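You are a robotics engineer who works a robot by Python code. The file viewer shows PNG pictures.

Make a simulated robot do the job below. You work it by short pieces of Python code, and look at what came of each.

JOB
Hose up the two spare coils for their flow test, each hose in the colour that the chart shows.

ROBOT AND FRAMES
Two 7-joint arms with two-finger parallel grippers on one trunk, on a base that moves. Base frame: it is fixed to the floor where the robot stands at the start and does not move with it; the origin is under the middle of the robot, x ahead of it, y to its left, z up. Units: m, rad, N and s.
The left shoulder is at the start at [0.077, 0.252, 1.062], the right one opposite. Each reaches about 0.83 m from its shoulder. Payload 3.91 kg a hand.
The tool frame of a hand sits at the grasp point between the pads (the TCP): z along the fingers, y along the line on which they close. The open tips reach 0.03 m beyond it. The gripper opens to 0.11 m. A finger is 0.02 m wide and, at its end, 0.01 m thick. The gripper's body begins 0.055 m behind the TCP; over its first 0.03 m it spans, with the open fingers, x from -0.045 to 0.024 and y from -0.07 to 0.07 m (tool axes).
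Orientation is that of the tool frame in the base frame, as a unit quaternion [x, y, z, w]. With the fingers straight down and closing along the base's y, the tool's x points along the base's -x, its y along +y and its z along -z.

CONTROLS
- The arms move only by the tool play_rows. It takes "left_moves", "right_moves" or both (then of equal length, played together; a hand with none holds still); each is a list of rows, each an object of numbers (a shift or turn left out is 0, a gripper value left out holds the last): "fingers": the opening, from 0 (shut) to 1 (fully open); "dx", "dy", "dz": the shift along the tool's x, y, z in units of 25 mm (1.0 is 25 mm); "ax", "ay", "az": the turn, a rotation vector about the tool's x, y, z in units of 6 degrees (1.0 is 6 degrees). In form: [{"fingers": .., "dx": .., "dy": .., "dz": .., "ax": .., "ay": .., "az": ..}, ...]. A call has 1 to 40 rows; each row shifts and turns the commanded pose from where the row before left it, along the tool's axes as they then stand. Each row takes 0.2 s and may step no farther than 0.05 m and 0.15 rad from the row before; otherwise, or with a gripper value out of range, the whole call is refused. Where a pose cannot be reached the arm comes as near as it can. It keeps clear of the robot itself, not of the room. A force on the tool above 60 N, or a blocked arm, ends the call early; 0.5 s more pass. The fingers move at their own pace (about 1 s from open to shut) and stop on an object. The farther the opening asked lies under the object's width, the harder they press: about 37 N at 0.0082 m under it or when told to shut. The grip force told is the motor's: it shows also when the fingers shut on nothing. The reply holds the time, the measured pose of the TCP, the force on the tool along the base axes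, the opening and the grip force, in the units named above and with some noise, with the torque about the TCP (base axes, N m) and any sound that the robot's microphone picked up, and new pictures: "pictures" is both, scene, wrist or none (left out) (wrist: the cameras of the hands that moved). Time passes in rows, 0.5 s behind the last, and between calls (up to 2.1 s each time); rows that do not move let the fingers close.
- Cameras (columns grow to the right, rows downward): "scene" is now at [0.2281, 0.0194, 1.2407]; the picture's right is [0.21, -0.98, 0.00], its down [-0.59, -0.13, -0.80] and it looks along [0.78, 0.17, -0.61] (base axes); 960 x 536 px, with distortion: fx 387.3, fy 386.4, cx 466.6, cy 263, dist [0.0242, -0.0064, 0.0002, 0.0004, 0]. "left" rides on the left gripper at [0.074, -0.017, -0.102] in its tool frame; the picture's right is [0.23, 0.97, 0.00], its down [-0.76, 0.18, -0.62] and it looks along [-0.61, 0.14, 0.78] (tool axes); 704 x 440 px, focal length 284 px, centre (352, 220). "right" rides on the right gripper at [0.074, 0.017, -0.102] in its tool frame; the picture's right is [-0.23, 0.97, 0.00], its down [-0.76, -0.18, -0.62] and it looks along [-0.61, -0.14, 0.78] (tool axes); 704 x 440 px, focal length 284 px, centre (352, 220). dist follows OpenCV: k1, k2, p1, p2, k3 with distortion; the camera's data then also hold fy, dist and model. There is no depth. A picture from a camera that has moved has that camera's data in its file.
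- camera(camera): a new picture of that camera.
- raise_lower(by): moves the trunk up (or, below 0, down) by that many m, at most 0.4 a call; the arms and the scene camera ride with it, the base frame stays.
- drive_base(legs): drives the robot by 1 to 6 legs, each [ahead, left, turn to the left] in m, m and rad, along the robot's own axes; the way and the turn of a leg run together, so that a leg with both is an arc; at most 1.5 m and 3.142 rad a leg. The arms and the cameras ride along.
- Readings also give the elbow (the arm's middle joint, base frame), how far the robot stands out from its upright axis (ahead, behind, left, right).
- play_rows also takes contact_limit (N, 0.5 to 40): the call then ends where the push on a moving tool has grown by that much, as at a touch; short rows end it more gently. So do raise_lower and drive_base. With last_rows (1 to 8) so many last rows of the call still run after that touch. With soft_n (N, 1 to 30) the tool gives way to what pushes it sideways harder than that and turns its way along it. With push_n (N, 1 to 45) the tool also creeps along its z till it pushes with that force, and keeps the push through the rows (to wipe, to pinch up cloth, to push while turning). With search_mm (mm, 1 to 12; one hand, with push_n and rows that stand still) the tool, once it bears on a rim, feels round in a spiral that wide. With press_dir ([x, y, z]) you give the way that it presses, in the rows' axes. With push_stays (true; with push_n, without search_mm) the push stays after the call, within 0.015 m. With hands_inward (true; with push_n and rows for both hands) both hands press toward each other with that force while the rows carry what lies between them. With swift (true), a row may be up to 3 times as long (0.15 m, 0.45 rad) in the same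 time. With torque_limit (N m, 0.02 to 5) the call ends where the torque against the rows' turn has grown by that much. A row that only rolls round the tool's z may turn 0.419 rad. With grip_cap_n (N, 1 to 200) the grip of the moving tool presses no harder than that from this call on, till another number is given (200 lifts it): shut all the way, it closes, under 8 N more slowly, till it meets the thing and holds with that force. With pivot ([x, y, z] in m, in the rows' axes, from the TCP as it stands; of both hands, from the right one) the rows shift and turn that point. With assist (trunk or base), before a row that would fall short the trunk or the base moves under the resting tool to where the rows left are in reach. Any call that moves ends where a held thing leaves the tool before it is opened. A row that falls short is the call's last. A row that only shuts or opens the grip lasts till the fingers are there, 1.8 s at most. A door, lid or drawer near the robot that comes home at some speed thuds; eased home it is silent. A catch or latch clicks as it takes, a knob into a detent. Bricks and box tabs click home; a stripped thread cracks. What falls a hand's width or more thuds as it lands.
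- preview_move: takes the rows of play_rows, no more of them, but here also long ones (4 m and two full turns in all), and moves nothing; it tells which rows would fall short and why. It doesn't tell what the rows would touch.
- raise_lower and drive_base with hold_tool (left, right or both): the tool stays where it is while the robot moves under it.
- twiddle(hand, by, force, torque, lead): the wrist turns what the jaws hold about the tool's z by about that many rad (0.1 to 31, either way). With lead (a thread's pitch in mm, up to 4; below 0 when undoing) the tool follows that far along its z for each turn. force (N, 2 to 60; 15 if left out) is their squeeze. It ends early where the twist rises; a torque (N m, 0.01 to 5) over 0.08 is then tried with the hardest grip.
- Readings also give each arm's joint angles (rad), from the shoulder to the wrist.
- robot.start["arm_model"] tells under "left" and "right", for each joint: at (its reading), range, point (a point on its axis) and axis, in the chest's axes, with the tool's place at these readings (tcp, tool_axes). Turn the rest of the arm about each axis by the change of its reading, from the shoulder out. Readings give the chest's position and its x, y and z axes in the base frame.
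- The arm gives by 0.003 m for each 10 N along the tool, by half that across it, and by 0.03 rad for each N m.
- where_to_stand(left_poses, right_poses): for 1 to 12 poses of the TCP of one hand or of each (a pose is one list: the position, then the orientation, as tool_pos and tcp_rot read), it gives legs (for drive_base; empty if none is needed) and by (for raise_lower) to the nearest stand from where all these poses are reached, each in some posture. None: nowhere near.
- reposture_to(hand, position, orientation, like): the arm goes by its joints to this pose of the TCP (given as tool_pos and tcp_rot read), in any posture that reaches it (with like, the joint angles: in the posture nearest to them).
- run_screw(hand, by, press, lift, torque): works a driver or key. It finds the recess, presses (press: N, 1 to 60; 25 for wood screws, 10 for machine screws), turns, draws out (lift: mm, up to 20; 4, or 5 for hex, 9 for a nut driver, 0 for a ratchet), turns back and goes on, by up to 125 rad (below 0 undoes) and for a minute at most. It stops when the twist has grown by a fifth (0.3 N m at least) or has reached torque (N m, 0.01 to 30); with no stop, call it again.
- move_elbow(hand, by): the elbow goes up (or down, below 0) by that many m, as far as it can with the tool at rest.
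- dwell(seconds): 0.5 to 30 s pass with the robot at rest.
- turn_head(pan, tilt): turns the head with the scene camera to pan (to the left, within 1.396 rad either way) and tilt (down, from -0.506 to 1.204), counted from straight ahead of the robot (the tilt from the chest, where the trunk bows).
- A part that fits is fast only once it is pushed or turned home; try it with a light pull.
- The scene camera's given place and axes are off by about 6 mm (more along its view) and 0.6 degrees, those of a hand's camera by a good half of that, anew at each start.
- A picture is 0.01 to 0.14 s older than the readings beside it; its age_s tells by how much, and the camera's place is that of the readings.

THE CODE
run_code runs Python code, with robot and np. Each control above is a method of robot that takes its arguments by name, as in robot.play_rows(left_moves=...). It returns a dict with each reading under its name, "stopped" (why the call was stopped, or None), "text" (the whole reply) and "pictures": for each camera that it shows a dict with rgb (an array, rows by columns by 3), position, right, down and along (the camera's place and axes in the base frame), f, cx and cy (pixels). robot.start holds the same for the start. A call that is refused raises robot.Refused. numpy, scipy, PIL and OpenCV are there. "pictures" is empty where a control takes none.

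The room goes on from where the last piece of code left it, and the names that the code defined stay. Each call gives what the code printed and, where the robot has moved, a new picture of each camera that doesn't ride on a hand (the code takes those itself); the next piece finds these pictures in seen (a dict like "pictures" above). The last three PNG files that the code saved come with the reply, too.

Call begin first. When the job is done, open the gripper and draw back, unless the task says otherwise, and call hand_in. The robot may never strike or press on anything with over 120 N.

Request:
begin()

```text
The code runs in /workdir/runs/start0.
time_s: 0.0
left_tool_pos: [0.4497, 0.2061, 1.0622]
left_tcp_rot: [0.0, 1.0, 0.0, 0.0]
left_wrist_force: [0.3, -0.8, -0.1]
left_wrist_torque: [0.02, -0.04, 0.03]
left_gripper_width: 0.1101
left_gripper_force: 0.1
left_joint angles: [2.29, 0.74, -1.162, 1.897, -1.274, 2.011, -1.894]
left_elbow: [0.3384, 0.4545, 1.1172]
right_tool_pos: [0.3856, -0.1947, 1.0046]
right_tcp_rot: [0.0, 1.0, 0.0, 0.001]
right_wrist_force: [0.1, 0.7, -0.1]
right_wrist_torque: [-0.03, 0.02, -0.02]
right_gripper_width: 0.11
right_gripper_force: 0.1
right_joint angles: [2.049, 0.771, -1.004, 2.215, -1.3, 2.011, -1.656]
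right_elbow: [0.3309, -0.4655, 1.0552]
trunk travel left (down, up): [-0.325, 0.189]
robot x, y, heading: [-0.0013, -0.0004, -0.004]
stands out: [0.497, 0.311, 0.531, 0.542]
chest position: [0.0608, 0.0001, 1.0731]
chest axes: [[0.8457, 0.0, -0.5337], [0.0, 1.0, 0.0], [0.5337, 0.0, 0.8457]]
head pan, tilt: [0.215, 0.651]
at 0 s; pictures: scene
```

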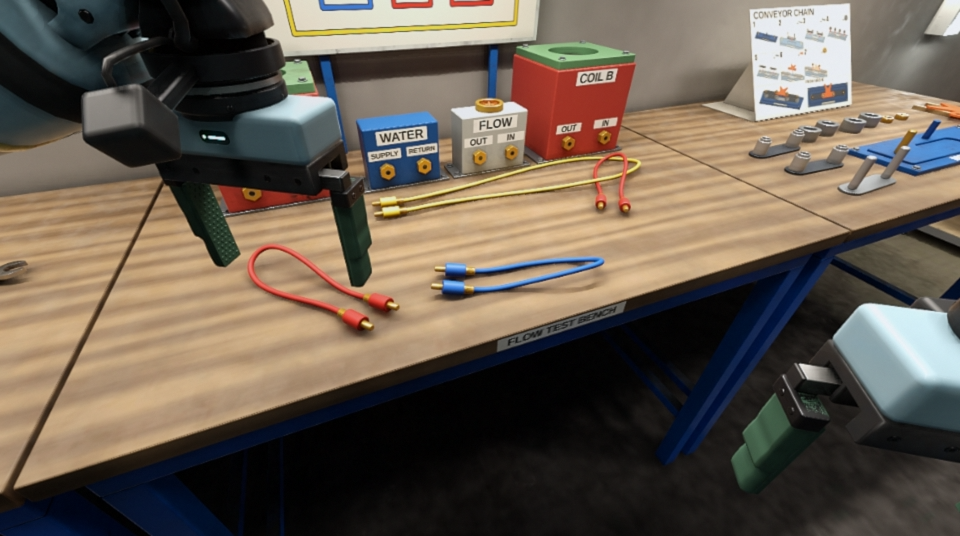

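```python
import json
print({k:(v if k!='pictures' else None) for k,v in robot.start.items()})
from PIL import Image
def save(p,name,box=None,scale=1):
    im=Image.fromarray(np.array(p['rgb']).astype(np.uint8))
    if box: im=im.crop(box)
    if scale!=1: im=im.resize((int(im.width*scale),int(im.height*scale)),Image.LANCZOS)
    im.save(name)
r=robot.turn_head(pan=0.2,tilt=0.1)
print(r['text'])
print({k:v for k,v in r['pictures']['scene'].items() if k!='rgb'})
```

```text
{'stopped': None, 'text': 'time_s: 0.0\nleft_tool_pos: [0.4497, 0.2061, 1.0622]\nleft_tcp_rot: [0.0, 1.0, 0.0, 0.0]\nleft_wrist_force: [0.3, -0.8, -0.1]\nleft_wrist_torque: [0.02, -0.04, 0.03]\nleft_gripper_width: 0.1101\nleft_gripper_force: 0.1\nleft_joint angles: [2.29, 0.74, -1.162, 1.897, -1.274, 2.011, -1.894]\nleft_elbow: [0.3384, 0.4545, 1.1172]\nright_tool_pos: [0.3856, -0.1947, 1.0046]\nright_tcp_rot: [0.0, 1.0, 0.0, 0.001]\nright_wrist_force: [0.1, 0.7, -0.1]\nright_wrist_torque: [-0.03, 0.02, -0.02]\nright_gripper_width: 0.11\nright_gripper_force: 0.1\nright_joint angles: [2.049, 0.771, -1.004, 2.215, -1.3, 2.011, -1.656]\nright_elbow: [0.3309, -0.4655, 1.0552]\ntrunk travel left (down, up): [-0.325, 0.189]\nrobot x, y, heading: [-0.0013, -0.0004, -0.004]\nstands out: [0.497, 0.311, 0.531, 0.542]\nchest position: [0.0608, 0.0001, 1.0731]\nchest axes: [[0.8457, 0.0, -0.5337], [0.0, 1.0, 0.0], [0.5337, 0.0, 0.8457]]\nhead pan, tilt: [0.215, 0.651]', 'time_s': 0.0, 'left_tool_pos': [0.4497, 0.2061, 1.0622], 'left_tcp_rot': [0.0, 1.0, 0.0, 0.0], 'left_wrist_force': [0.3, -0.8, -0.1], 'left_wrist_torque': [0.02, -0.04, 0.03], 'left_gripper_width': 0.1101, 'left_gripper_force': 0.1, 'left_joint angles': [2.29, 0.74, -1.162, 1.897, -1.274, 2.011, -1.894], 'left_elbow': [0.3384, 0.4545, 1.1172], 'right_tool_pos':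 [0.3856, -0.1947, 1.0046], 'right_tcp_rot': [0.0, 1.0, 0.0, 0.001], 'right_wrist_force': [0.1, 0.7, -0.1], 'right_wrist_torque': [-0.03, 0.02, -0.02], 'right_gripper_width': 0.11, 'right_gripper_force': 0.1, 'right_joint angles': [2.049, 0.771, -1.004, 2.215, -1.3, 2.011, -1.656], 'right_elbow': [0.3309, -0.4655, 1.0552], 'trunk travel left (down, up)': [-0.325, 0.189], 'robot x, y, heading': [-0.0013, -0.0004, -0.004], 'stands out': [0.497, 0.311, 0.531, 0.542], 'chest position': [0.0608, 0.0001, 1.0731], 'chest axes': [[0.8457, 0.0, -0.5337], [0.0, 1.0, 0.0], [0.5337, 0.0, 0.8457]], 'head pan, tilt': [0.215, 0.651], 'pictures': None, 'arm_model': {'left': {'at': [2.289, 0.74037, -1.16291, 1.897, -1.27444, 2.00992, -1.89421], 'range': [[-1.15192, 2.96706], [-0.40143, 2.56563], [-2.56563, 2.56563], [0.03491, 2.51327], [-2.86234, 2.86234], [-2.00713, 2.00713], [-3.00197, 3.00197]], 'point': [[0.02, 0.182, 0.0], [0.02, 0.252, 0.0], [0.0755, 0.3194, 0.0485], [0.2111, 0.4562, 0.1829], [0.2305, 0.3845, 0.2539], [0.2339, 0.2052, 0.3611], [0.2633, 0.2052, 0.3146]], 'axis': [[0.0, -1.0, 0.0], [-0.6581, 0.0, 0.753], [-0.5558, -0.6746, -0.4858], [0.8056, -0.2929, -0.5151], [-0.0162, 0.8581, -0.5133], [0.8017, 0.3179, 0.5061], [-0.5339, 0.0002, 0.8456]], 'slides': [False, False, False, False, False, False, False], 'tcp': [0.3353, 0.2052, 0.2005], 'tool_axes': [[-0.8456, -0.0002, -0.5339], [0.0, 1.0, -0.0003], [0.5339, -0.0002, -0.8456]]}, 'right': {'at': [2.04832, 0.77161, -1.00304, 2.21412, -1.29992, 2.00992, -1.65597], 'range': [[-1.15192, 2.96706], [-0.40143, 2.56563], [-2.56563, 2.56563], [0.03491, 2.51327], [-2.86234, 2.86234], [-2.00713, 2.00713], [-3.00197, 3.00197]], 'point': [[0.02, -0.182, 0.0], [0.02, -0.252, 0.0], [0.0836, -0.3216, 0.0329], [0.2401, -0.4659, 0.1321], [0.2445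, -0.3831, 0.1928], [0.2107, -0.1947, 0.2765], [0.24, -0.1947, 0.23]], 'axis': [[0.0, -1.0, 0.0], [0.4595, 0.0, -0.8882], [0.6367, -0.6972, 0.3294], [-0.7204, -0.3854, 0.5766], [-0.1618, 0.9018, 0.4007], [-0.8426, 0.0851, -0.5318], [0.5338, 0.0, -0.8456]], 'slides': [False, False, False, False, False, False, False], 'tcp': [0.3121, -0.1947, 0.1158], 'tool_axes': [[-0.8456, 0.0, -0.5338], [0.0, 1.0, 0.0], [0.5338, 0.0, -0.8456]]}}}
time_s: 1.4
left_tool_pos: [0.4497, 0.2061, 1.0622]
left_tcp_rot: [0.0, 1.0, 0.0, 0.0]
left_wrist_force: [0.1, 0.5, 0.0]
left_wrist_torque: [0.01, 0.01, -0.03]
left_gripper_width: 0.1101
left_gripper_force: 0.1
left_joint angles: [2.29, 0.74, -1.162, 1.897, -1.274, 2.011, -1.894]
left_elbow: [0.3384, 0.4545, 1.1172]
right_tool_pos: [0.3855, -0.1947, 1.0046]
right_tcp_rot: [0.0, 1.0, 0.0, 0.001]
right_wrist_force: [0.0, -0.2, -0.2]
right_wrist_torque: [-0.02, 0.01, 0.0]
right_gripper_width: 0.11
right_gripper_force: 0.1
right_joint angles: [2.049, 0.771, -1.004, 2.215, -1.3, 2.011, -1.656]
right_elbow: [0.3309, -0.4655, 1.0552]
trunk travel left (down, up): [-0.325, 0.189]
robot x, y, heading: [-0.0013, -0.0004, -0.004]
stands out: [0.497, 0.311, 0.531, 0.542]
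chest position: [0.0608, 0.0001, 1.0731]
chest axes: [[0.8457, 0.0, -0.5336], [0.0, 1.0, 0.0], [0.5336, 0.0, 0.8457]]
head pan, tilt: [0.199, 0.098]
{'position': array([0.2346, 0.0194, 1.2943]), 'right': array([ 0.1979, -0.9802,  0.    ]), 'down': array([-0.0964, -0.0195, -0.9952]), 'along': array([ 0.9755,  0.197 , -0.0984]), 'f': 387.3, 'cx': 466.6, 'cy': 263.0, 'fy': 386.4, 'dist': array([ 0.0242, -0.0064,  0.0002,  0.0004,  0.    ]), 'model': 'radial', 'age_s': 0.024}
at 1 s; pictures: scene
```

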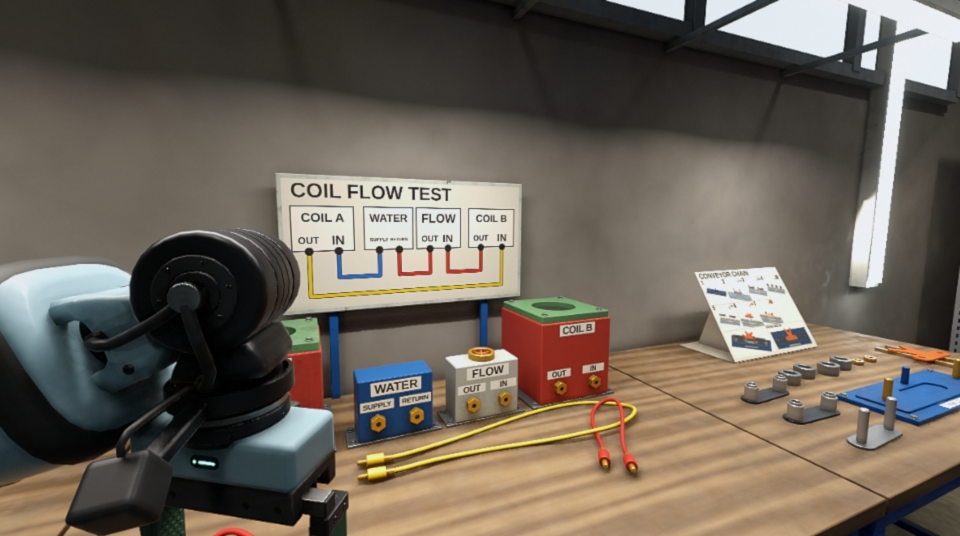

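```python
p=seen['scene']
save(p,'a.png',(260,160,540,320),4)
r=robot.camera(camera='left'); pl=r['pictures']['left']; save(pl,'b.png')
r=robot.camera(camera='right'); pr=r['pictures']['right']; save(pr,'c.png')
print({k:v for k,v in pl.items() if k!='rgb'})
```

```text
{'position': array([0.3775, 0.1902, 1.1662]), 'right': array([-0.2275,  0.9737, -0.0011]), 'down': array([0.7611, 0.1785, 0.6235]), 'along': array([ 0.6073,  0.141 , -0.7818]), 'f': 284.2, 'cx': 352.0, 'cy': 220.0, 'age_s': 0.027}
at 1 s; pictures: a.png, b.png, c.png
```

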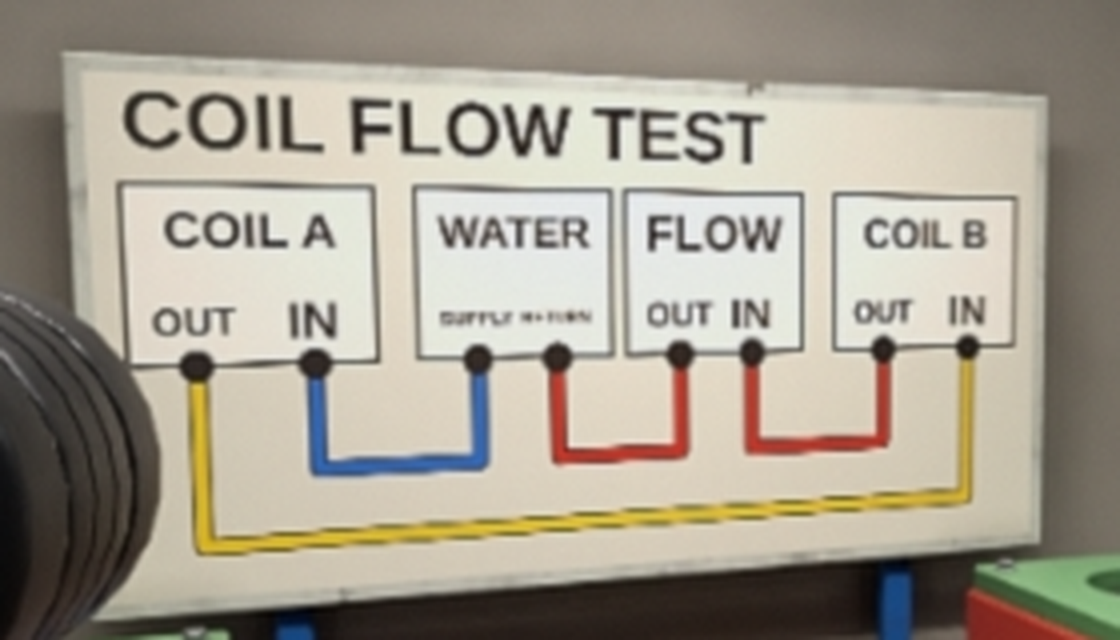

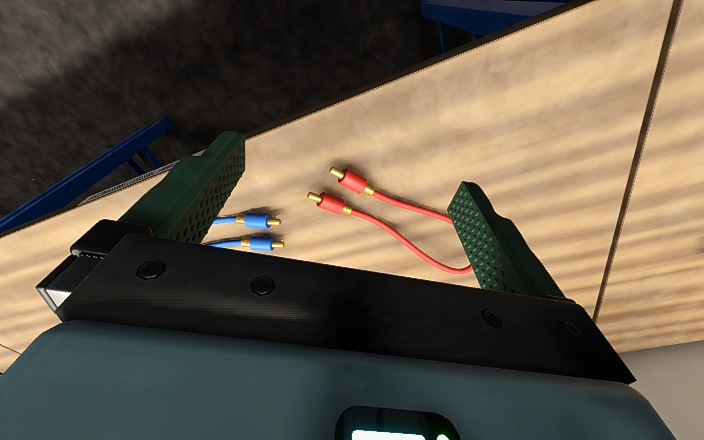

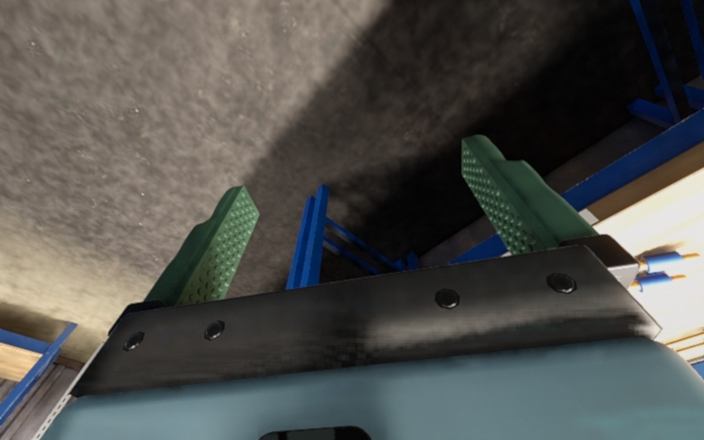

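```python
import cv2
from scipy.spatial.transform import Rotation as Rot
np.set_printoptions(precision=4,suppress=True,linewidth=150)
def Kd(p):
    K=np.array([[p['f'],0,p['cx']],[0,p.get('fy',p['f']),p['cy']],[0,0,1.]])
    d=np.array(p.get('dist',np.zeros(5)),float)
    return K,d
def camR(p):
    M=np.array([p['right'],p['down'],p['along']]).T
    U,_,Vt=np.linalg.svd(M); return U@Vt
def ray(p,u,v):
    K,d=Kd(p)
    xy=cv2.undistortPoints(np.array([[[u,v]]],float),K,d)[0,0]
    w=camR(p)@np.array([xy[0],xy[1],1.]); return np.array(p['position'],float),w/np.linalg.norm(w)
def proj(p,X):
    K,d=Kd(p); X=np.atleast_2d(np.array(X,float))
    c=(X-p['position'])@camR(p)
    uv,_=cv2.projectPoints(c,np.zeros(3),np.zeros(3),K,d); return uv[:,0,:].squeeze()
def hit(p,u,v,z):
    o,w=ray(p,u,v); return o+w*(z-o[2])/w[2]
def hitplane(p,u,v,P0,n):
    o,w=ray(p,u,v); return o+w*np.dot(np.array(P0)-o,n)/np.dot(w,n)
def tri(obs):
    A=np.zeros((3,3));b=np.zeros(3);rs=[]
    for p,u,v in obs:
        o,w=ray(p,u,v);M=np.eye(3)-np.outer(w,w);A+=M;b+=M@o;rs.append((o,M))
    X=np.linalg.solve(A,b)
    return X,[round(float(np.linalg.norm(M@(X-o))),4) for o,M in rs]
s0=robot.start['pictures']['scene']; s1=seen['scene']
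print(tri([(s0,372,327),(pl,331,170)]))
print(tri([(s0,397,307),(pl,308,195)]))
print(tri([(s0,433,287),(pl,280,222)]))
print(tri([(s0,436,268),(pl,284,243)]))
for uv in [(20,487),(848,230),(160,185),(625,127)]:
    print(hit(s0,*uv,0.85))
```

```text
(array([0.5278, 0.2024, 0.8908]), [0.0012, 0.0012])
(array([0.562 , 0.1824, 0.8965]), [0.001, 0.001])
(array([0.6192, 0.1525, 0.8862]), [0.0001, 0.0001])
(array([0.6563, 0.1597, 0.8878]), [0.0025, 0.0025])
[0.303 0.463 0.85 ]
[ 0.9777 -0.5359  0.85  ]
[0.8666 0.8587 0.85  ]
[ 1.5079 -0.1991  0.85  ]
at 1 s; pictures: none, as the robot has not moved
```

```python
z=0.88
E=[hit(s0,*uv,z) for uv in [(20,487),(848,230),(160,185),(625,127)]]
print(np.array(E))
d=E[0]-E[1]; print(np.arctan2(d[1],d[0])-np.pi/2, np.linalg.norm(d))
for nm,uv in dict(w0=(371,193),w1=(443,181),f0=(458,176),f1=(528,165),b0=(548,163),b1=(622,149),a0=(226,215),a1=(330,202)).items(): print(nm,hit(s0,*uv,z))
print(tri([(s0,387,172),(s1,377,423)]),tri([(s0,604,137),(s1,594,381)]))
save(s0,'a.png',(200,20,680,350),2.5)
```

```text
[[ 0.2972  0.4289  0.88  ]
 [ 0.9202 -0.4932  0.88  ]
 [ 0.8176  0.7942  0.88  ]
 [ 1.4096 -0.1823  0.88  ]]
0.5941456334928406 1.1128409746529917
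w0 [0.8789 0.358  0.88  ]
w1 [0.9637 0.2308 0.88  ]
f0 [0.9948 0.2053 0.88  ]
f1 [1.0865 0.0614 0.88  ]
b0 [1.1077 0.0171 0.88  ]
b1 [ 1.2333 -0.1581  0.88  ]
a0 [0.74   0.5794 0.88  ]
a1 [0.8264 0.4199 0.88  ]
(array([0.8524, 0.3062, 0.9416]), [0.0009, 0.0009]) (array([ 1.1036, -0.0925,  0.9498]), [0.0004, 0.0004])
at 1 s; pictures: a.png
```

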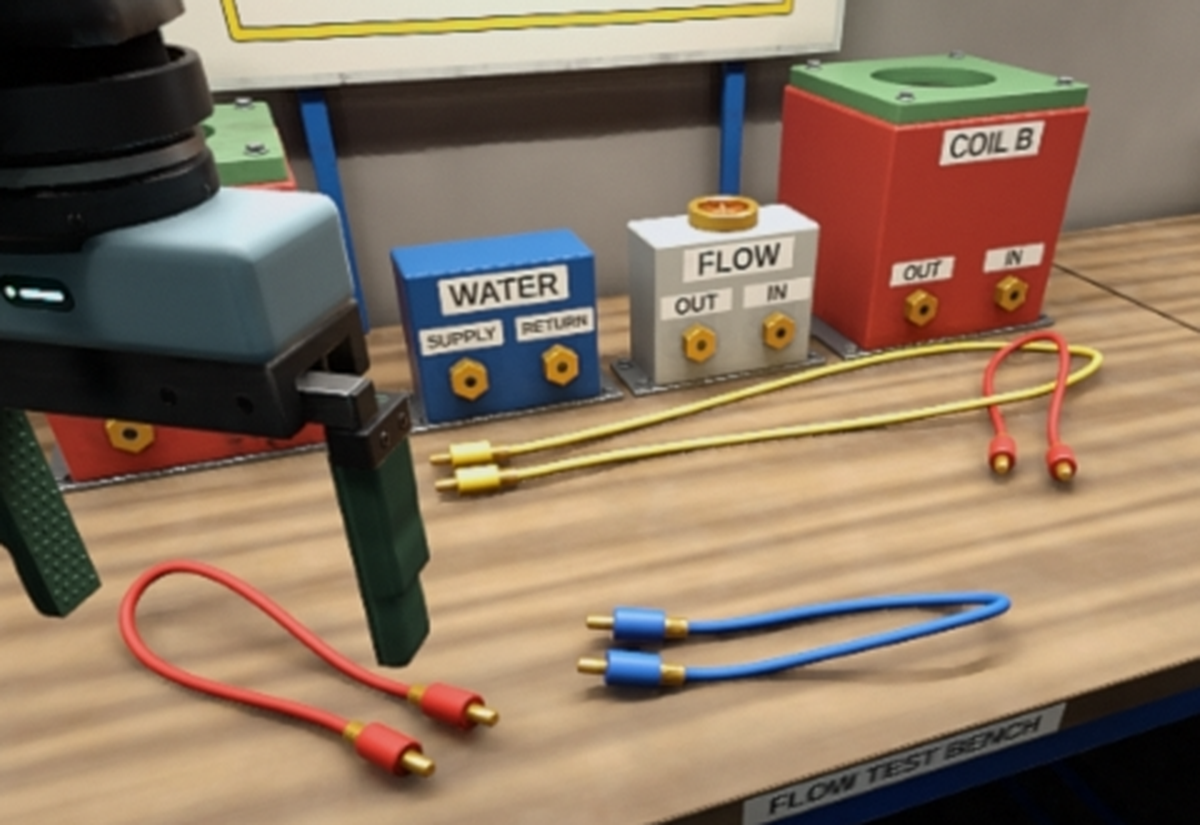

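```python
r=robot.raise_lower(by=0.15); print(r['stopped'])
r=robot.drive_base(legs=[[0,0,0.598],[0.0,-0.37,0]])
print(r['text'])
r=robot.turn_head(pan=0,tilt=0.65)
```

```text
None
time_s: 9.3
left_tool_pos: [0.4595, 0.1306, 1.2129]
left_tcp_rot: [-0.3, 0.954, 0.0, 0.0]
left_wrist_force: [-1.1, 0.8, 0.3]
left_wrist_torque: [0.02, 0.05, -0.01]
left_gripper_width: 0.1101
left_gripper_force: 0.1
left_joint angles: [1.997, 0.686, -1.183, 1.749, -1.367, 2.012, -2.012]
left_elbow: [0.2073, 0.2405, 1.2663]
right_tool_pos: [0.6343, -0.2351, 1.1534]
right_tcp_rot: [-0.3, 0.954, 0.0, 0.001]
right_wrist_force: [0.2, 0.3, 0.7]
right_wrist_torque: [0.01, 0.0, -0.02]
right_gripper_width: 0.11
right_gripper_force: 0.1
right_joint angles: [1.768, 0.742, -1.042, 2.079, -1.398, 2.011, -1.785]
right_elbow: [0.7135, -0.5013, 1.2089]
trunk travel left (down, up): [-0.473, 0.042]
robot x, y, heading: [0.207, -0.2956, 0.607]
stands out: [0.5, 0.28, 0.518, 0.533]
chest position: [0.2219, -0.2862, 1.2245]
chest axes: [[0.7857, 0.5481, -0.2867], [-0.5722, 0.8201, -0.0005], [0.2349, 0.1644, 0.958]]
head pan, tilt: [0.199, 0.098]
at 11 s; pictures: scene
```

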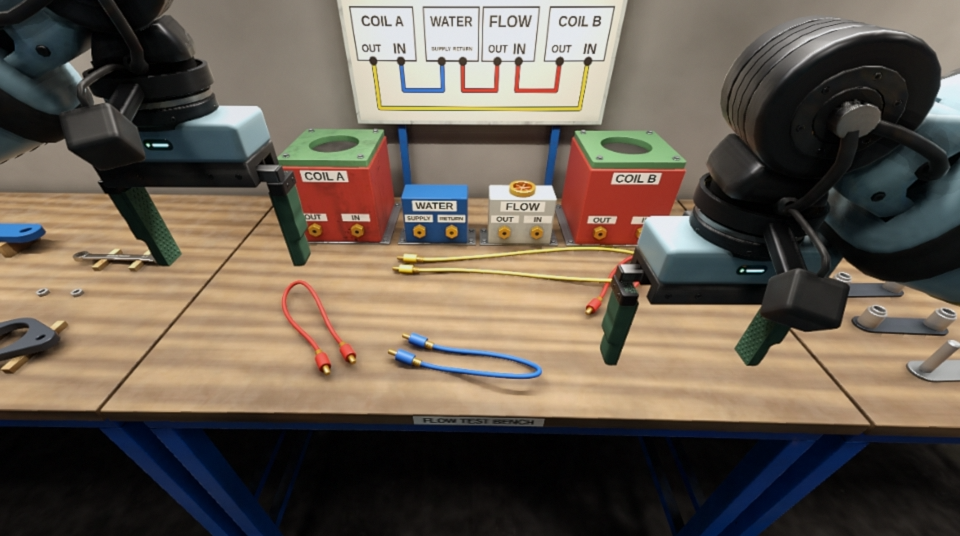

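```python
S=dict(r)
s2=seen['scene']
TH=0.594
def setTH(t):
    global TH,RB
    TH=t; RB=Rot.from_euler('z',t).as_matrix()
setTH(0.594)
def B(x): return RB@np.array(x,float)
def Bi(x): return np.array(x,float)@RB
save(s2,'a.png',(260,110,700,410),3)
obs={'sup':[(s0,387,172),(s1,377,423),(s2,419,232)],
'ret':[(s0,424,166),(s1,416,416),(s2,451,232)],
'fo':[(s0,479,157),(s1,473,405),(s2,505,233)],
'fi':[(s0,511,152),(s1,505,399),(s2,536,233)],
'bo':[(s0,568,143),(s1,560,387),(s2,599,233)],
'ao':[(s0,251,193),(s2,315,231)],
'r1':[(s0,372,327),(pl,331,170),(s2,327,373)],
'r2':[(s0,397,307),(pl,308,195),(s2,354,362)],
'b1':[(s0,433,287),(pl,280,222),(s2,389,352)],
'b2':[(s0,436,268),(pl,284,243),(s2,403,336)],
'y1':[(s0,374,204),(s2,395,258)],
'y2':[(s0,375,214),(s2,393,269)],
}
for k,o in obs.items():
    X,e=tri(o); print(k,Bi(X),e)
for uv in [(100,412),(868,425)]: print(Bi(hit(s2,*uv,0.88)))
print(Bi([*S['robot x, y, heading'][:2],0]))
```

```text
sup [ 0.9402 -0.2339  0.9113] [0.0025, 0.0026, 0.0008]
ret [ 0.937  -0.3106  0.913 ] [0.0028, 0.0035, 0.0008]
fo [ 0.9433 -0.4384  0.9093] [0.0043, 0.0034, 0.0017]
fi [ 0.9345 -0.511   0.914 ] [0.0035, 0.0038, 0.0008]
bo [ 0.9362 -0.6588  0.9146] [0.0021, 0.0021, 0.0006]
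ao [0.9401 0.0138 0.9125] [0.0012, 0.0012]
r1 [ 0.5513 -0.128   0.8891] [0.0013, 0.0013, 0.0009]
r2 [ 0.5722 -0.1656  0.8904] [0.0024, 0.0012, 0.0013]
b1 [ 0.5978 -0.2199  0.8863] [0.0005, 0.0005, 0.0009]
b2 [ 0.6367 -0.2372  0.8837] [0.003, 0.0024, 0.0011]
y1 [ 0.8584 -0.1888  0.8926] [0.0008, 0.0008]
y2 [ 0.8345 -0.1861  0.8826] [0.0016, 0.0016]
[0.4852 0.1895 0.88  ]
[ 0.4815 -0.9318  0.88  ]
[ 0.0062 -0.3611  0.    ]
at 11 s; pictures: a.png
```

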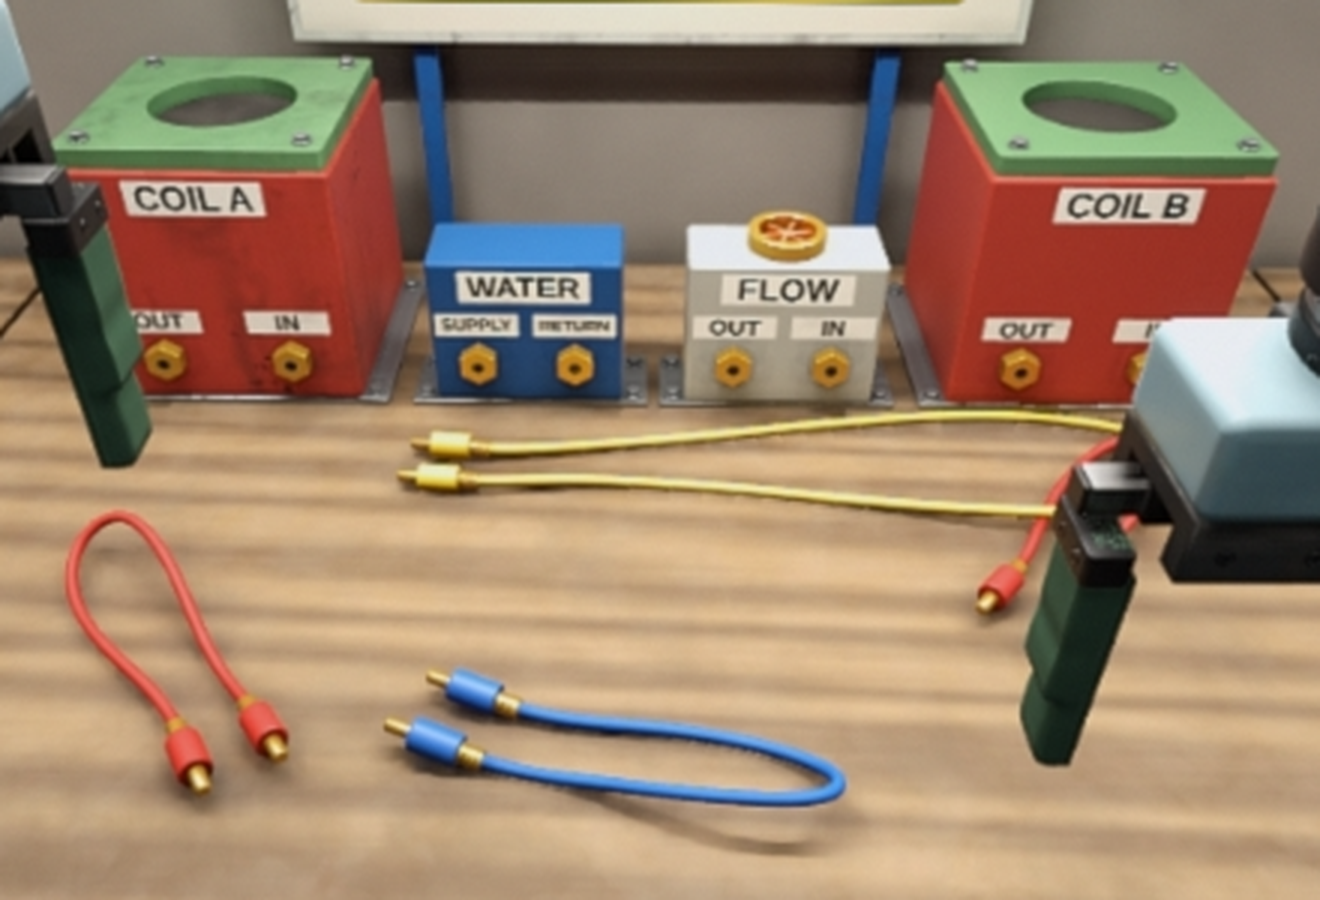

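```python
def upd(r):
    global S
    for k,v in r.items():
        if k not in('pictures',): S[k]=v
    return r
R0=np.diag([-1.,1,-1])
def RT(yaw,tilt,roll=0):
    return Rot.from_euler('z',yaw,degrees=True).as_matrix()@Rot.from_euler('x',roll,degrees=True).as_matrix()@Rot.from_euler('y',-tilt,degrees=True).as_matrix()@R0
def pose(h,r=None):
    r=r or S
    return Bi(r[h+'_tool_pos']), RB.T@Rot.from_quat(r[h+'_tcp_rot']).as_matrix()
def mkrows(p0,Ra,way,step=0.03,ast=0.12,n=None):
    rows=[]
    for (p1,Rb) in way:
        p1=np.array(p1,float)
        rv=Rot.from_matrix(Ra.T@Rb).as_rotvec()
        m=n or max(1,int(np.ceil(max(np.linalg.norm(p1-p0)/step,np.linalg.norm(rv)/ast))))
        Rc=Ra.copy()
        for i in range(m):
            d=Rc.T@((p1-p0)/m)/0.025; a=np.degrees(rv/m)/6
            rows.append(dict(dx=float(d[0]),dy=float(d[1]),dz=float(d[2]),ax=float(a[0]),ay=float(a[1]),az=float(a[2])))
            Rc=Rc@Rot.from_rotvec(rv/m).as_matrix()
        p0,Ra=p1,Rb
    return rows
def st(h):
    p,R=pose(h)
    z=R[:,2]; y=R[:,1]
    yaw=np.degrees(np.arctan2(-y[0],y[1])); f=np.array([np.cos(np.radians(yaw)),np.sin(np.radians(yaw)),0])
    tilt=np.degrees(np.arctan2(z@f,-z[2]))
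    print(h,'p',p,'yaw %.1f tilt %.1f roll %.1f'%(yaw,tilt,np.degrees(np.arcsin(y[2]))),'F',Bi(S[h+'_wrist_force']).round(1),'w',S[h+'_gripper_width'],S[h+'_gripper_force'],'q',S[h+'_joint angles'],'stop',S.get('stopped'))
def extra(r):
    ls=[l for l in r['text'].split('\n') if not l.startswith(('left_','right_','time_s','trunk travel','robot x','stands out','chest','head pan'))]
    if ls: print('  >>',' | '.join(ls))
def play(h,rows,**kw):
    for i in range(0,len(rows),40):
        r=upd(robot.play_rows(**{h+'_moves':rows[i:i+40]},**kw)); extra(r)
        if r['stopped']: break
    return r
def path(h,way,f=None,step=0.03,ast=0.12,quiet=False,**kw):
    p0,Ra=pose(h); rows=mkrows(p0,Ra,way,step,ast)
    if f is not None: rows[0]['fingers']=f/0.11
    r=play(h,rows,**kw)
    if not quiet: st(h)
    return r
def go(h,p,R=None,**kw):
    return path(h,[(p,pose(h)[1] if R is None else R)],**kw)
def prev(h,way):
    p0,Ra=pose(h); rows=mkrows(p0,Ra,way,0.06,0.25)
    r=robot.preview_move(**{h+'_moves':rows}); print(r['text'])
def grip(h,w,**kw):
    r=play(h,[dict(fingers=w/0.11)],**kw); st(h); return r
def cam(c):
    r=upd(robot.camera(camera=c)); p=r['pictures'][c]
    if c!='scene': p['tool']=(np.array(r.get(c+'_tool_pos',S[c+'_tool_pos'])),Rot.from_quat(r.get(c+'_tcp_rot',S[c+'_tcp_rot'])).as_matrix())
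    p['name']=c
    return p
r=upd(robot.turn_head(pan=0,tilt=1.2))
```

```text
at 12 s; pictures: scene
```

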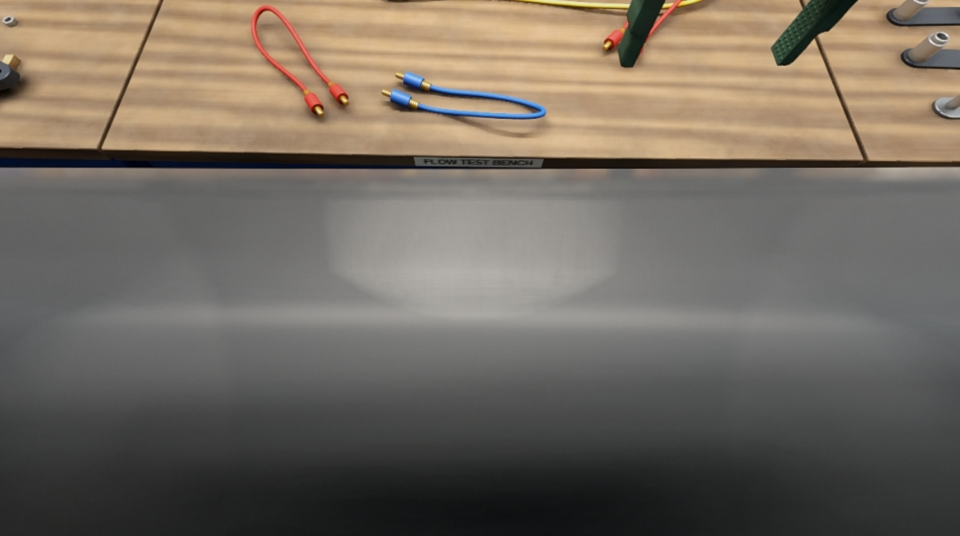

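```python
r=upd(robot.turn_head(pan=0,tilt=0.65))
AM=robot.start['arm_model']
def fk(h,q,pts=False):
    m=AM[h]; R=np.eye(3); t=np.zeros(3); P=[]
    for i in range(7):
        a=np.array(m['axis'][i]); a=a/np.linalg.norm(a); c=np.array(m['point'][i])
        P.append(R@c+t)
        Ri=Rot.from_rotvec(a*(q[i]-m['at'][i])).as_matrix()
        t=R@(c-Ri@c)+t; R=R@Ri
    p=R@np.array(m['tcp'])+t; Rt=R@np.array(m['tool_axes']).T
    C=np.array(S['chest axes']).T; c0=np.array(S['chest position'])
    if pts: return Bi(C@p+c0),RB.T@C@Rt,[Bi(C@x+c0) for x in P]
    return Bi(C@p+c0),RB.T@C@Rt
for h in('left','right'):
    print(fk(h,S[h+'_joint angles']),pose(h))
def P7(p,R): return list(map(float,B(p)))+list(map(float,Rot.from_matrix(RB@R).as_quat()))
for h,ys in(('left',[0.014,-0.086,-0.234,-0.31,-0.438]),('right',[-0.31,-0.438,-0.51,-0.66,-0.76])):
    print(robot.where_to_stand(**{h+'_poses':[P7([0.915,y,0.93],RT(0,25)) for y in ys]})['text'])
```

```text
(array([ 0.4527, -0.1483,  1.2149]), array([[-1.    , -0.0151,  0.0009],
       [-0.0152,  0.9999, -0.001 ],
       [-0.0009, -0.001 , -1.    ]])) (array([ 0.4522, -0.1496,  1.2145]), array([[-0.9999, -0.0153,  0.    ],
       [-0.0153,  0.9999,  0.    ],
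       [ 0.    ,  0.    , -1.    ]]))
(array([ 0.3943, -0.549 ,  1.1551]), array([[-0.9999, -0.0153,  0.0017],
       [-0.0153,  0.9999, -0.0021],
       [-0.0016, -0.0021, -1.    ]])) (array([ 0.3951, -0.5501,  1.1538]), array([[-0.9999, -0.0153,  0.0019],
       [-0.0153,  0.9999, -0.0006],
       [-0.0019, -0.0006, -1.    ]]))
legs: [[0.375, -0.075, 0.0]]
by: 0.0
legs: [[0.3, 0.075, 0.0]]
by: -0.1
at 13 s; pictures: scene
```

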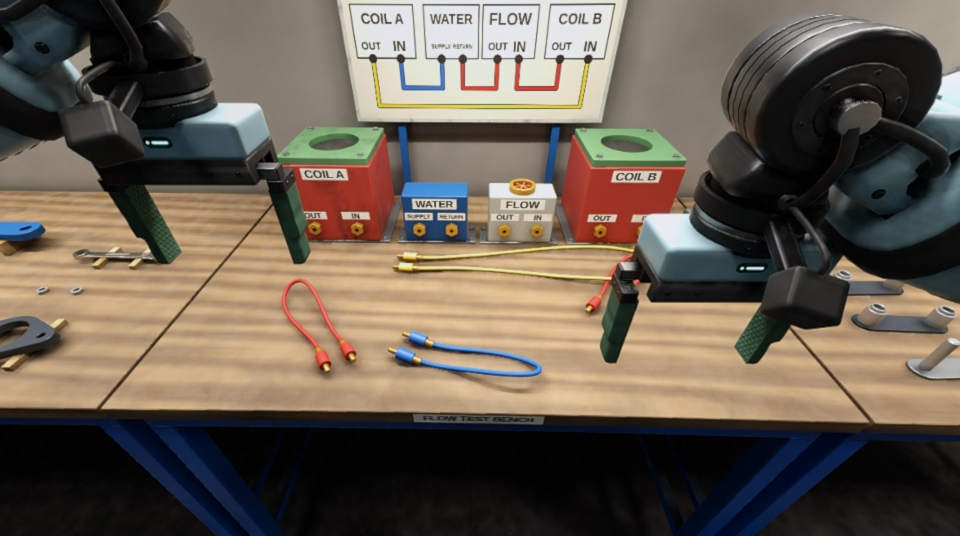

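```python
W=[([0.3,-0.85,1.12],RT(60,25))]
prev('right',W)
```

```text
right hand would fall short: row 4, 5, 6 (row 4: joint 7 at its end (1 is at the shoulder); short by 0.022 m and 0.087 rad; another posture of the arm reaches the last pose; with assist the robot looks for a place from which the rows are in reach)
at 13 s; pictures: scene
```

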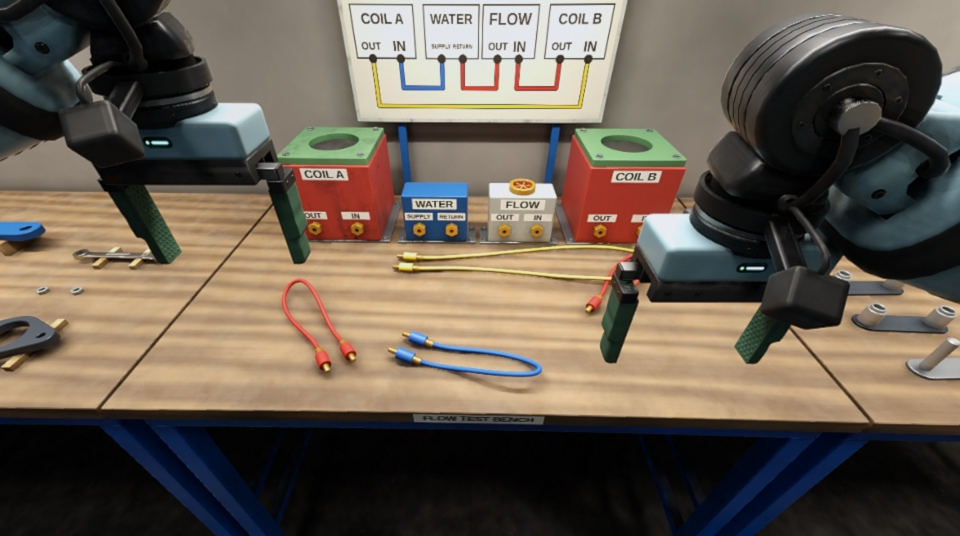

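```python
W=[([0.42,-0.62,1.12],RT(-110,0)),([0.42,-0.70,1.08],RT(-220,0))]
prev('right',W)
path('right',W)
p=cam('right'); save(p,'a.png',scale=1.5)
```

```text
every row is in reach
  >> right joints allow a turn about the tool's z of: [1.396, -4.538]
right p [ 0.4216 -0.7003  1.0801] yaw 139.7 tilt 0.0 roll -0.1 F [0.  0.7 0.8] w 0.11 0.1 q [1.979, 1.199, -1.539, 2.03, -1.471, 1.676, 1.555] stop None
at 20 s; pictures: scene, a.png
```

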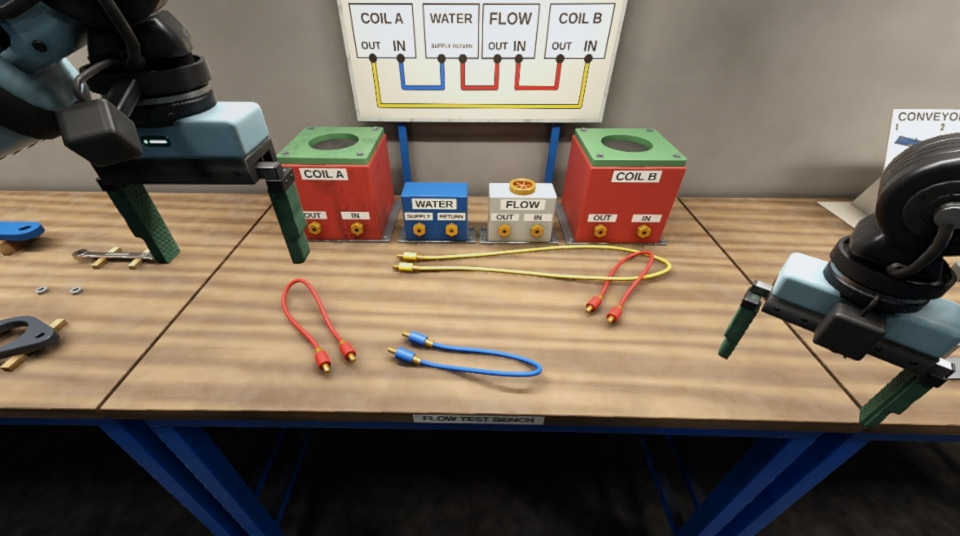

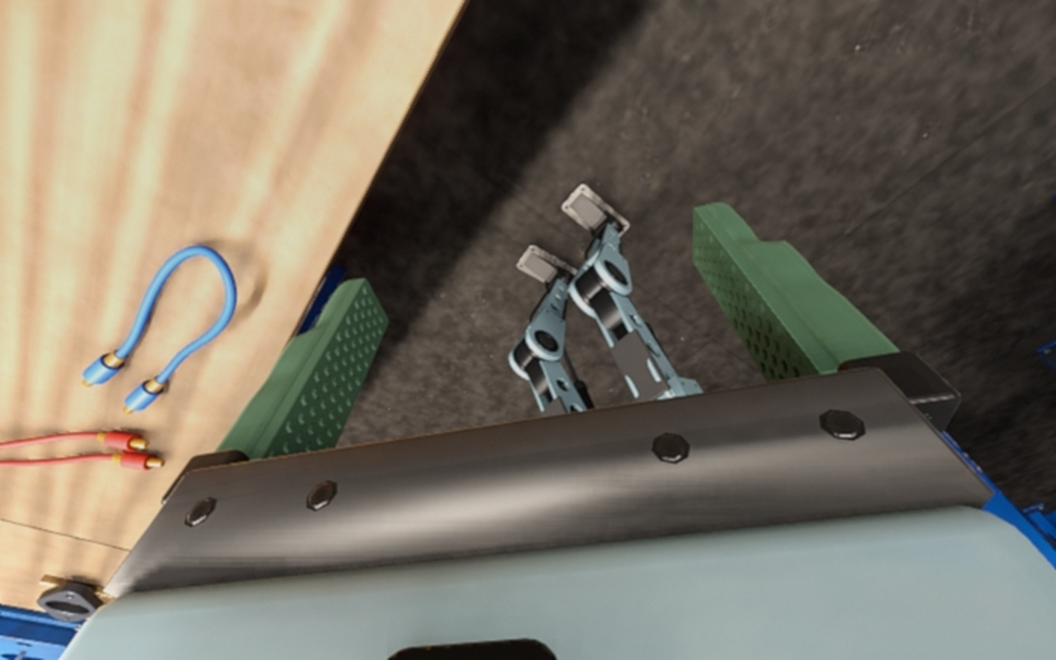

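```python
W=[([0.30,-0.75,1.05],RT(-245,30))]
prev('right',W)
path('right',W)
p2=cam('right'); save(p2,'a.png',scale=1.5)
```

```text
every row is in reach
  >> right joints allow a turn about the tool's z of: [1.396, -4.538]
right p [ 0.2999 -0.7502  1.0516] yaw 115.3 tilt 29.9 roll -0.1 F [-0.2  0.8  0.7] w 0.11 0.0 q [1.829, 1.658, -1.539, 2.11, -1.051, 1.553, 1.588] stop None
at 22 s; pictures: scene, a.png
```

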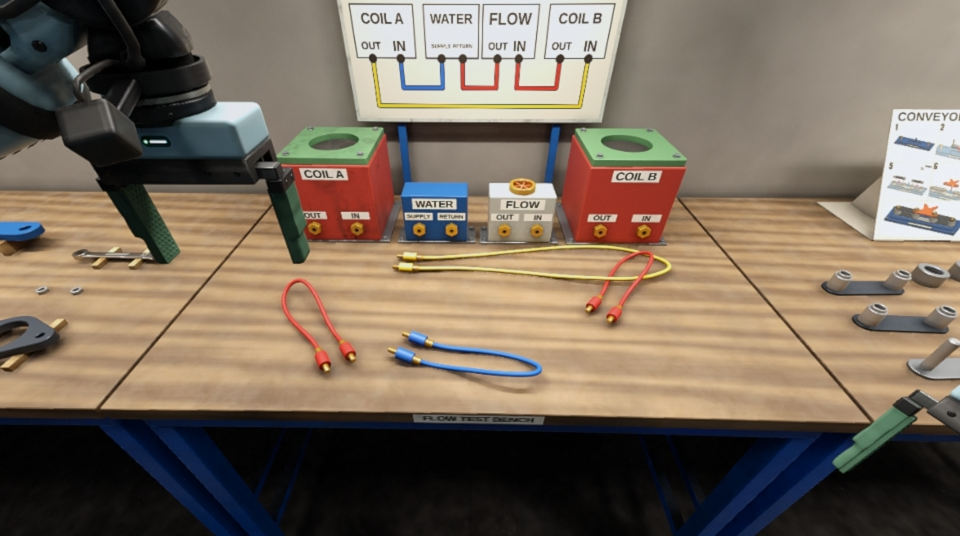

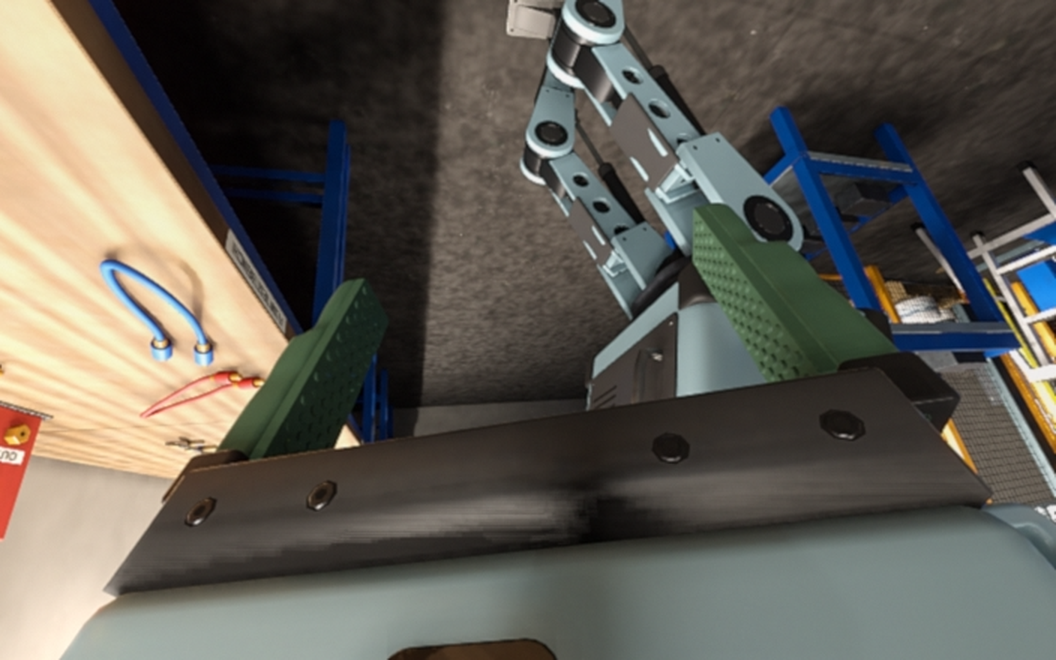

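```python
def hitB(p,u,v,axis,val):
    o,w=ray(p,u,v); o=Bi(o); w=Bi(w); return o+w*(val-o[axis])/w[axis]
for nm,(u,v),y in [('chest far',(592,360),-0.25),('chest far2',(588,405),-0.25),('chest near',(678,300),-0.47),('chest near2',(676,390),-0.47),('knee near',(548,60),-0.42),('knee far',(520,170),-0.26),('hip near',(660,200),-0.42),('hip far',(605,270),-0.26),('foot',(507,25),-0.45)]:
    print(nm,hitB(p2,u/1.5,v/1.5,1,y))
print(S['chest position'],Bi(S['chest position']),S['stands out'])
```

```text
chest far [ 0.0468 -0.25    0.8993]
chest far2 [ 0.0667 -0.25    0.9725]
chest near [ 0.0268 -0.47    0.9018]
chest near2 [ 0.0592 -0.47    1.0094]
knee near [ 0.1106 -0.42    0.4362]
knee far [ 0.13   -0.26    0.5215]
hip near [-0.0279 -0.42    0.7091]
hip far [-0.0039 -0.26    0.7345]
foot [ 0.1837 -0.45    0.4158]
[0.2204, -0.2869, 1.2229] [ 0.0221 -0.3611  1.2229] [0.5, 0.28, 0.518, 0.65]
at 22 s; pictures: none, as the robot has not moved
```

```python
W=[([0.42,-0.70,1.12],RT(-200,0)),([0.42,-0.66,1.12],RT(-100,0)),([0.44,-0.66,1.12],RT(0,0))]
path('right',W)
r=upd(robot.drive_base(legs=[[0.30,0,-0.013]],contact_limit=15)); extra(r); print(r['stopped'],Bi([*S['robot x, y, heading'][:2],0]),S['robot x, y, heading'])
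r=upd(robot.turn_head(pan=0,tilt=0.85))
st('left');st('right')
p=cam('right'); save(p,'a.png',scale=1.5)
```

```text
>> right joints allow a turn about the tool's z of: [5.236, -0.698]
right p [ 0.4383 -0.66    1.1193] yaw -0.1 tilt 0.0 roll 0.0 F [-0.4 -1.1  0. ] w 0.11 0.1 q [1.927, 1.051, -1.356, 1.963, -1.438, 1.805, -2.194] stop None
None [ 0.3043 -0.3595  0.    ] [0.4534, -0.1276, 0.592]
left p [ 0.7561 -0.1536  1.2138] yaw 0.0 tilt 0.0 roll 0.0 F [-1.2  0.1 -0.2] w 0.1101 0.0 q [2.005, 0.686, -1.18, 1.749, -1.363, 2.018, -2.009] stop None
right p [ 0.7356 -0.6636  1.1187] yaw -0.8 tilt -0.1 roll -0.1 F [-1.2  0.2 -0.8] w 0.11 0.2 q [1.927, 1.051, -1.356, 1.963, -1.438, 1.805, -2.194] stop None
at 38 s; pictures: scene, a.png
```

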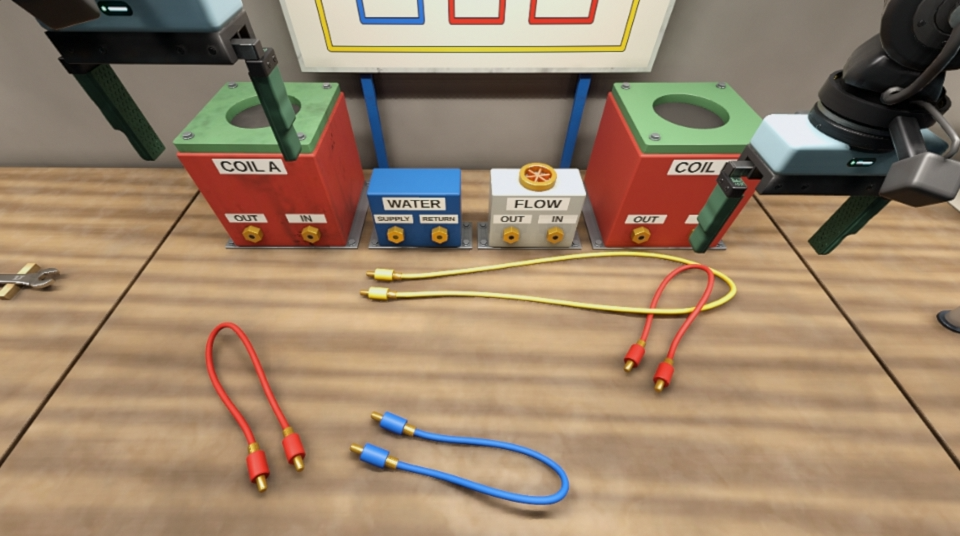

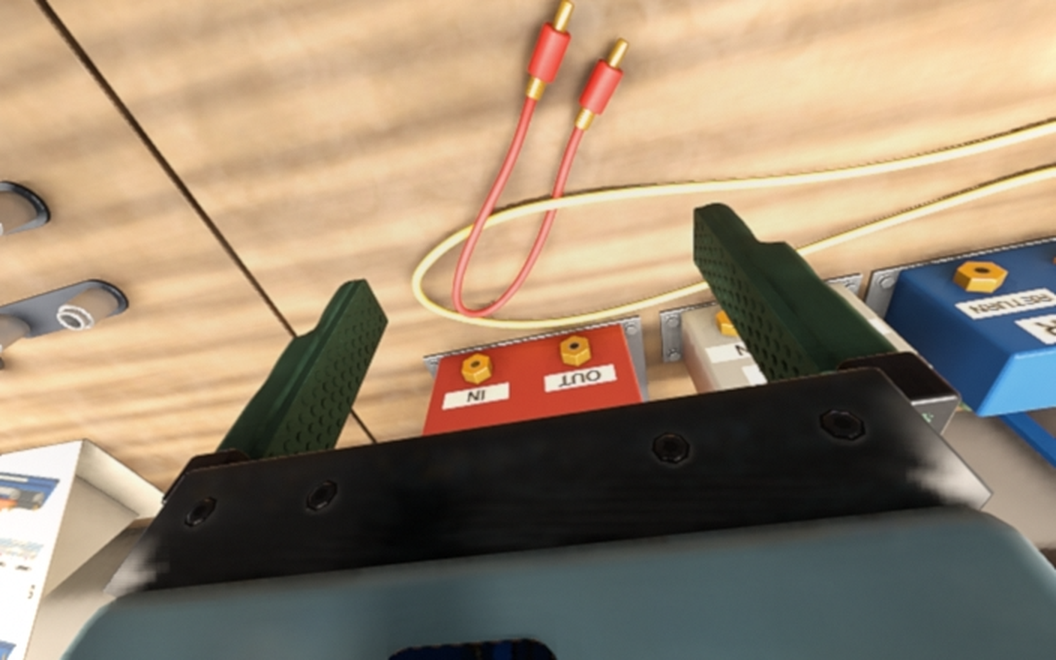

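```python
s3=seen['scene']; s3['name']='scene'
VR=[p]
for pos,R in [([0.86,-0.70,0.985],RT(0,25)),([0.86,-0.58,0.985],RT(0,25)),([0.86,-0.46,0.985],RT(0,25))]:
    go('right',pos,R); play('right',[{}]*2); VR.append(cam('right'))
for i,v in enumerate(VR[1:]): save(v,'abc'[i]+'.png',scale=1.5)
```

```text
>> right joints allow a turn about the tool's z of: [6.109, -0.698]
right p [ 0.8604 -0.7018  0.9848] yaw -0.3 tilt 24.9 roll 0.2 F [ 1.3  0.5 -0.1] w 0.11 0.0 q [1.632, 1.042, -1.438, 1.777, -2.005, 1.206, -2.344] stop None
  >> right joints allow a turn about the tool's z of: [6.109, -0.698]
  >> right joints allow a turn about the tool's z of: [5.76, -1.047]
right p [ 0.8583 -0.5776  0.9843] yaw 0.2 tilt 25.0 roll 0.2 F [ 0.7  0.6 -0.6] w 0.11 0.1 q [1.658, 0.785, -1.477, 1.815, -2.105, 1.332, -2.07] stop None
  >> right joints allow a turn about the tool's z of: [5.76, -1.047]
  >> right joints allow a turn about the tool's z of: [5.411, -1.222]
right p [ 0.8595 -0.4609  0.9866] yaw 0.1 tilt 24.8 roll -0.3 F [-0.1 -1.   0.5] w 0.11 0.1 q [1.674, 0.482, -1.492, 1.707, -2.154, 1.438, -1.901] stop None
  >> right joints allow a turn about the tool's z of: [5.411, -1.222]
at 44 s; pictures: scene, a.png, b.png, c.png
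```

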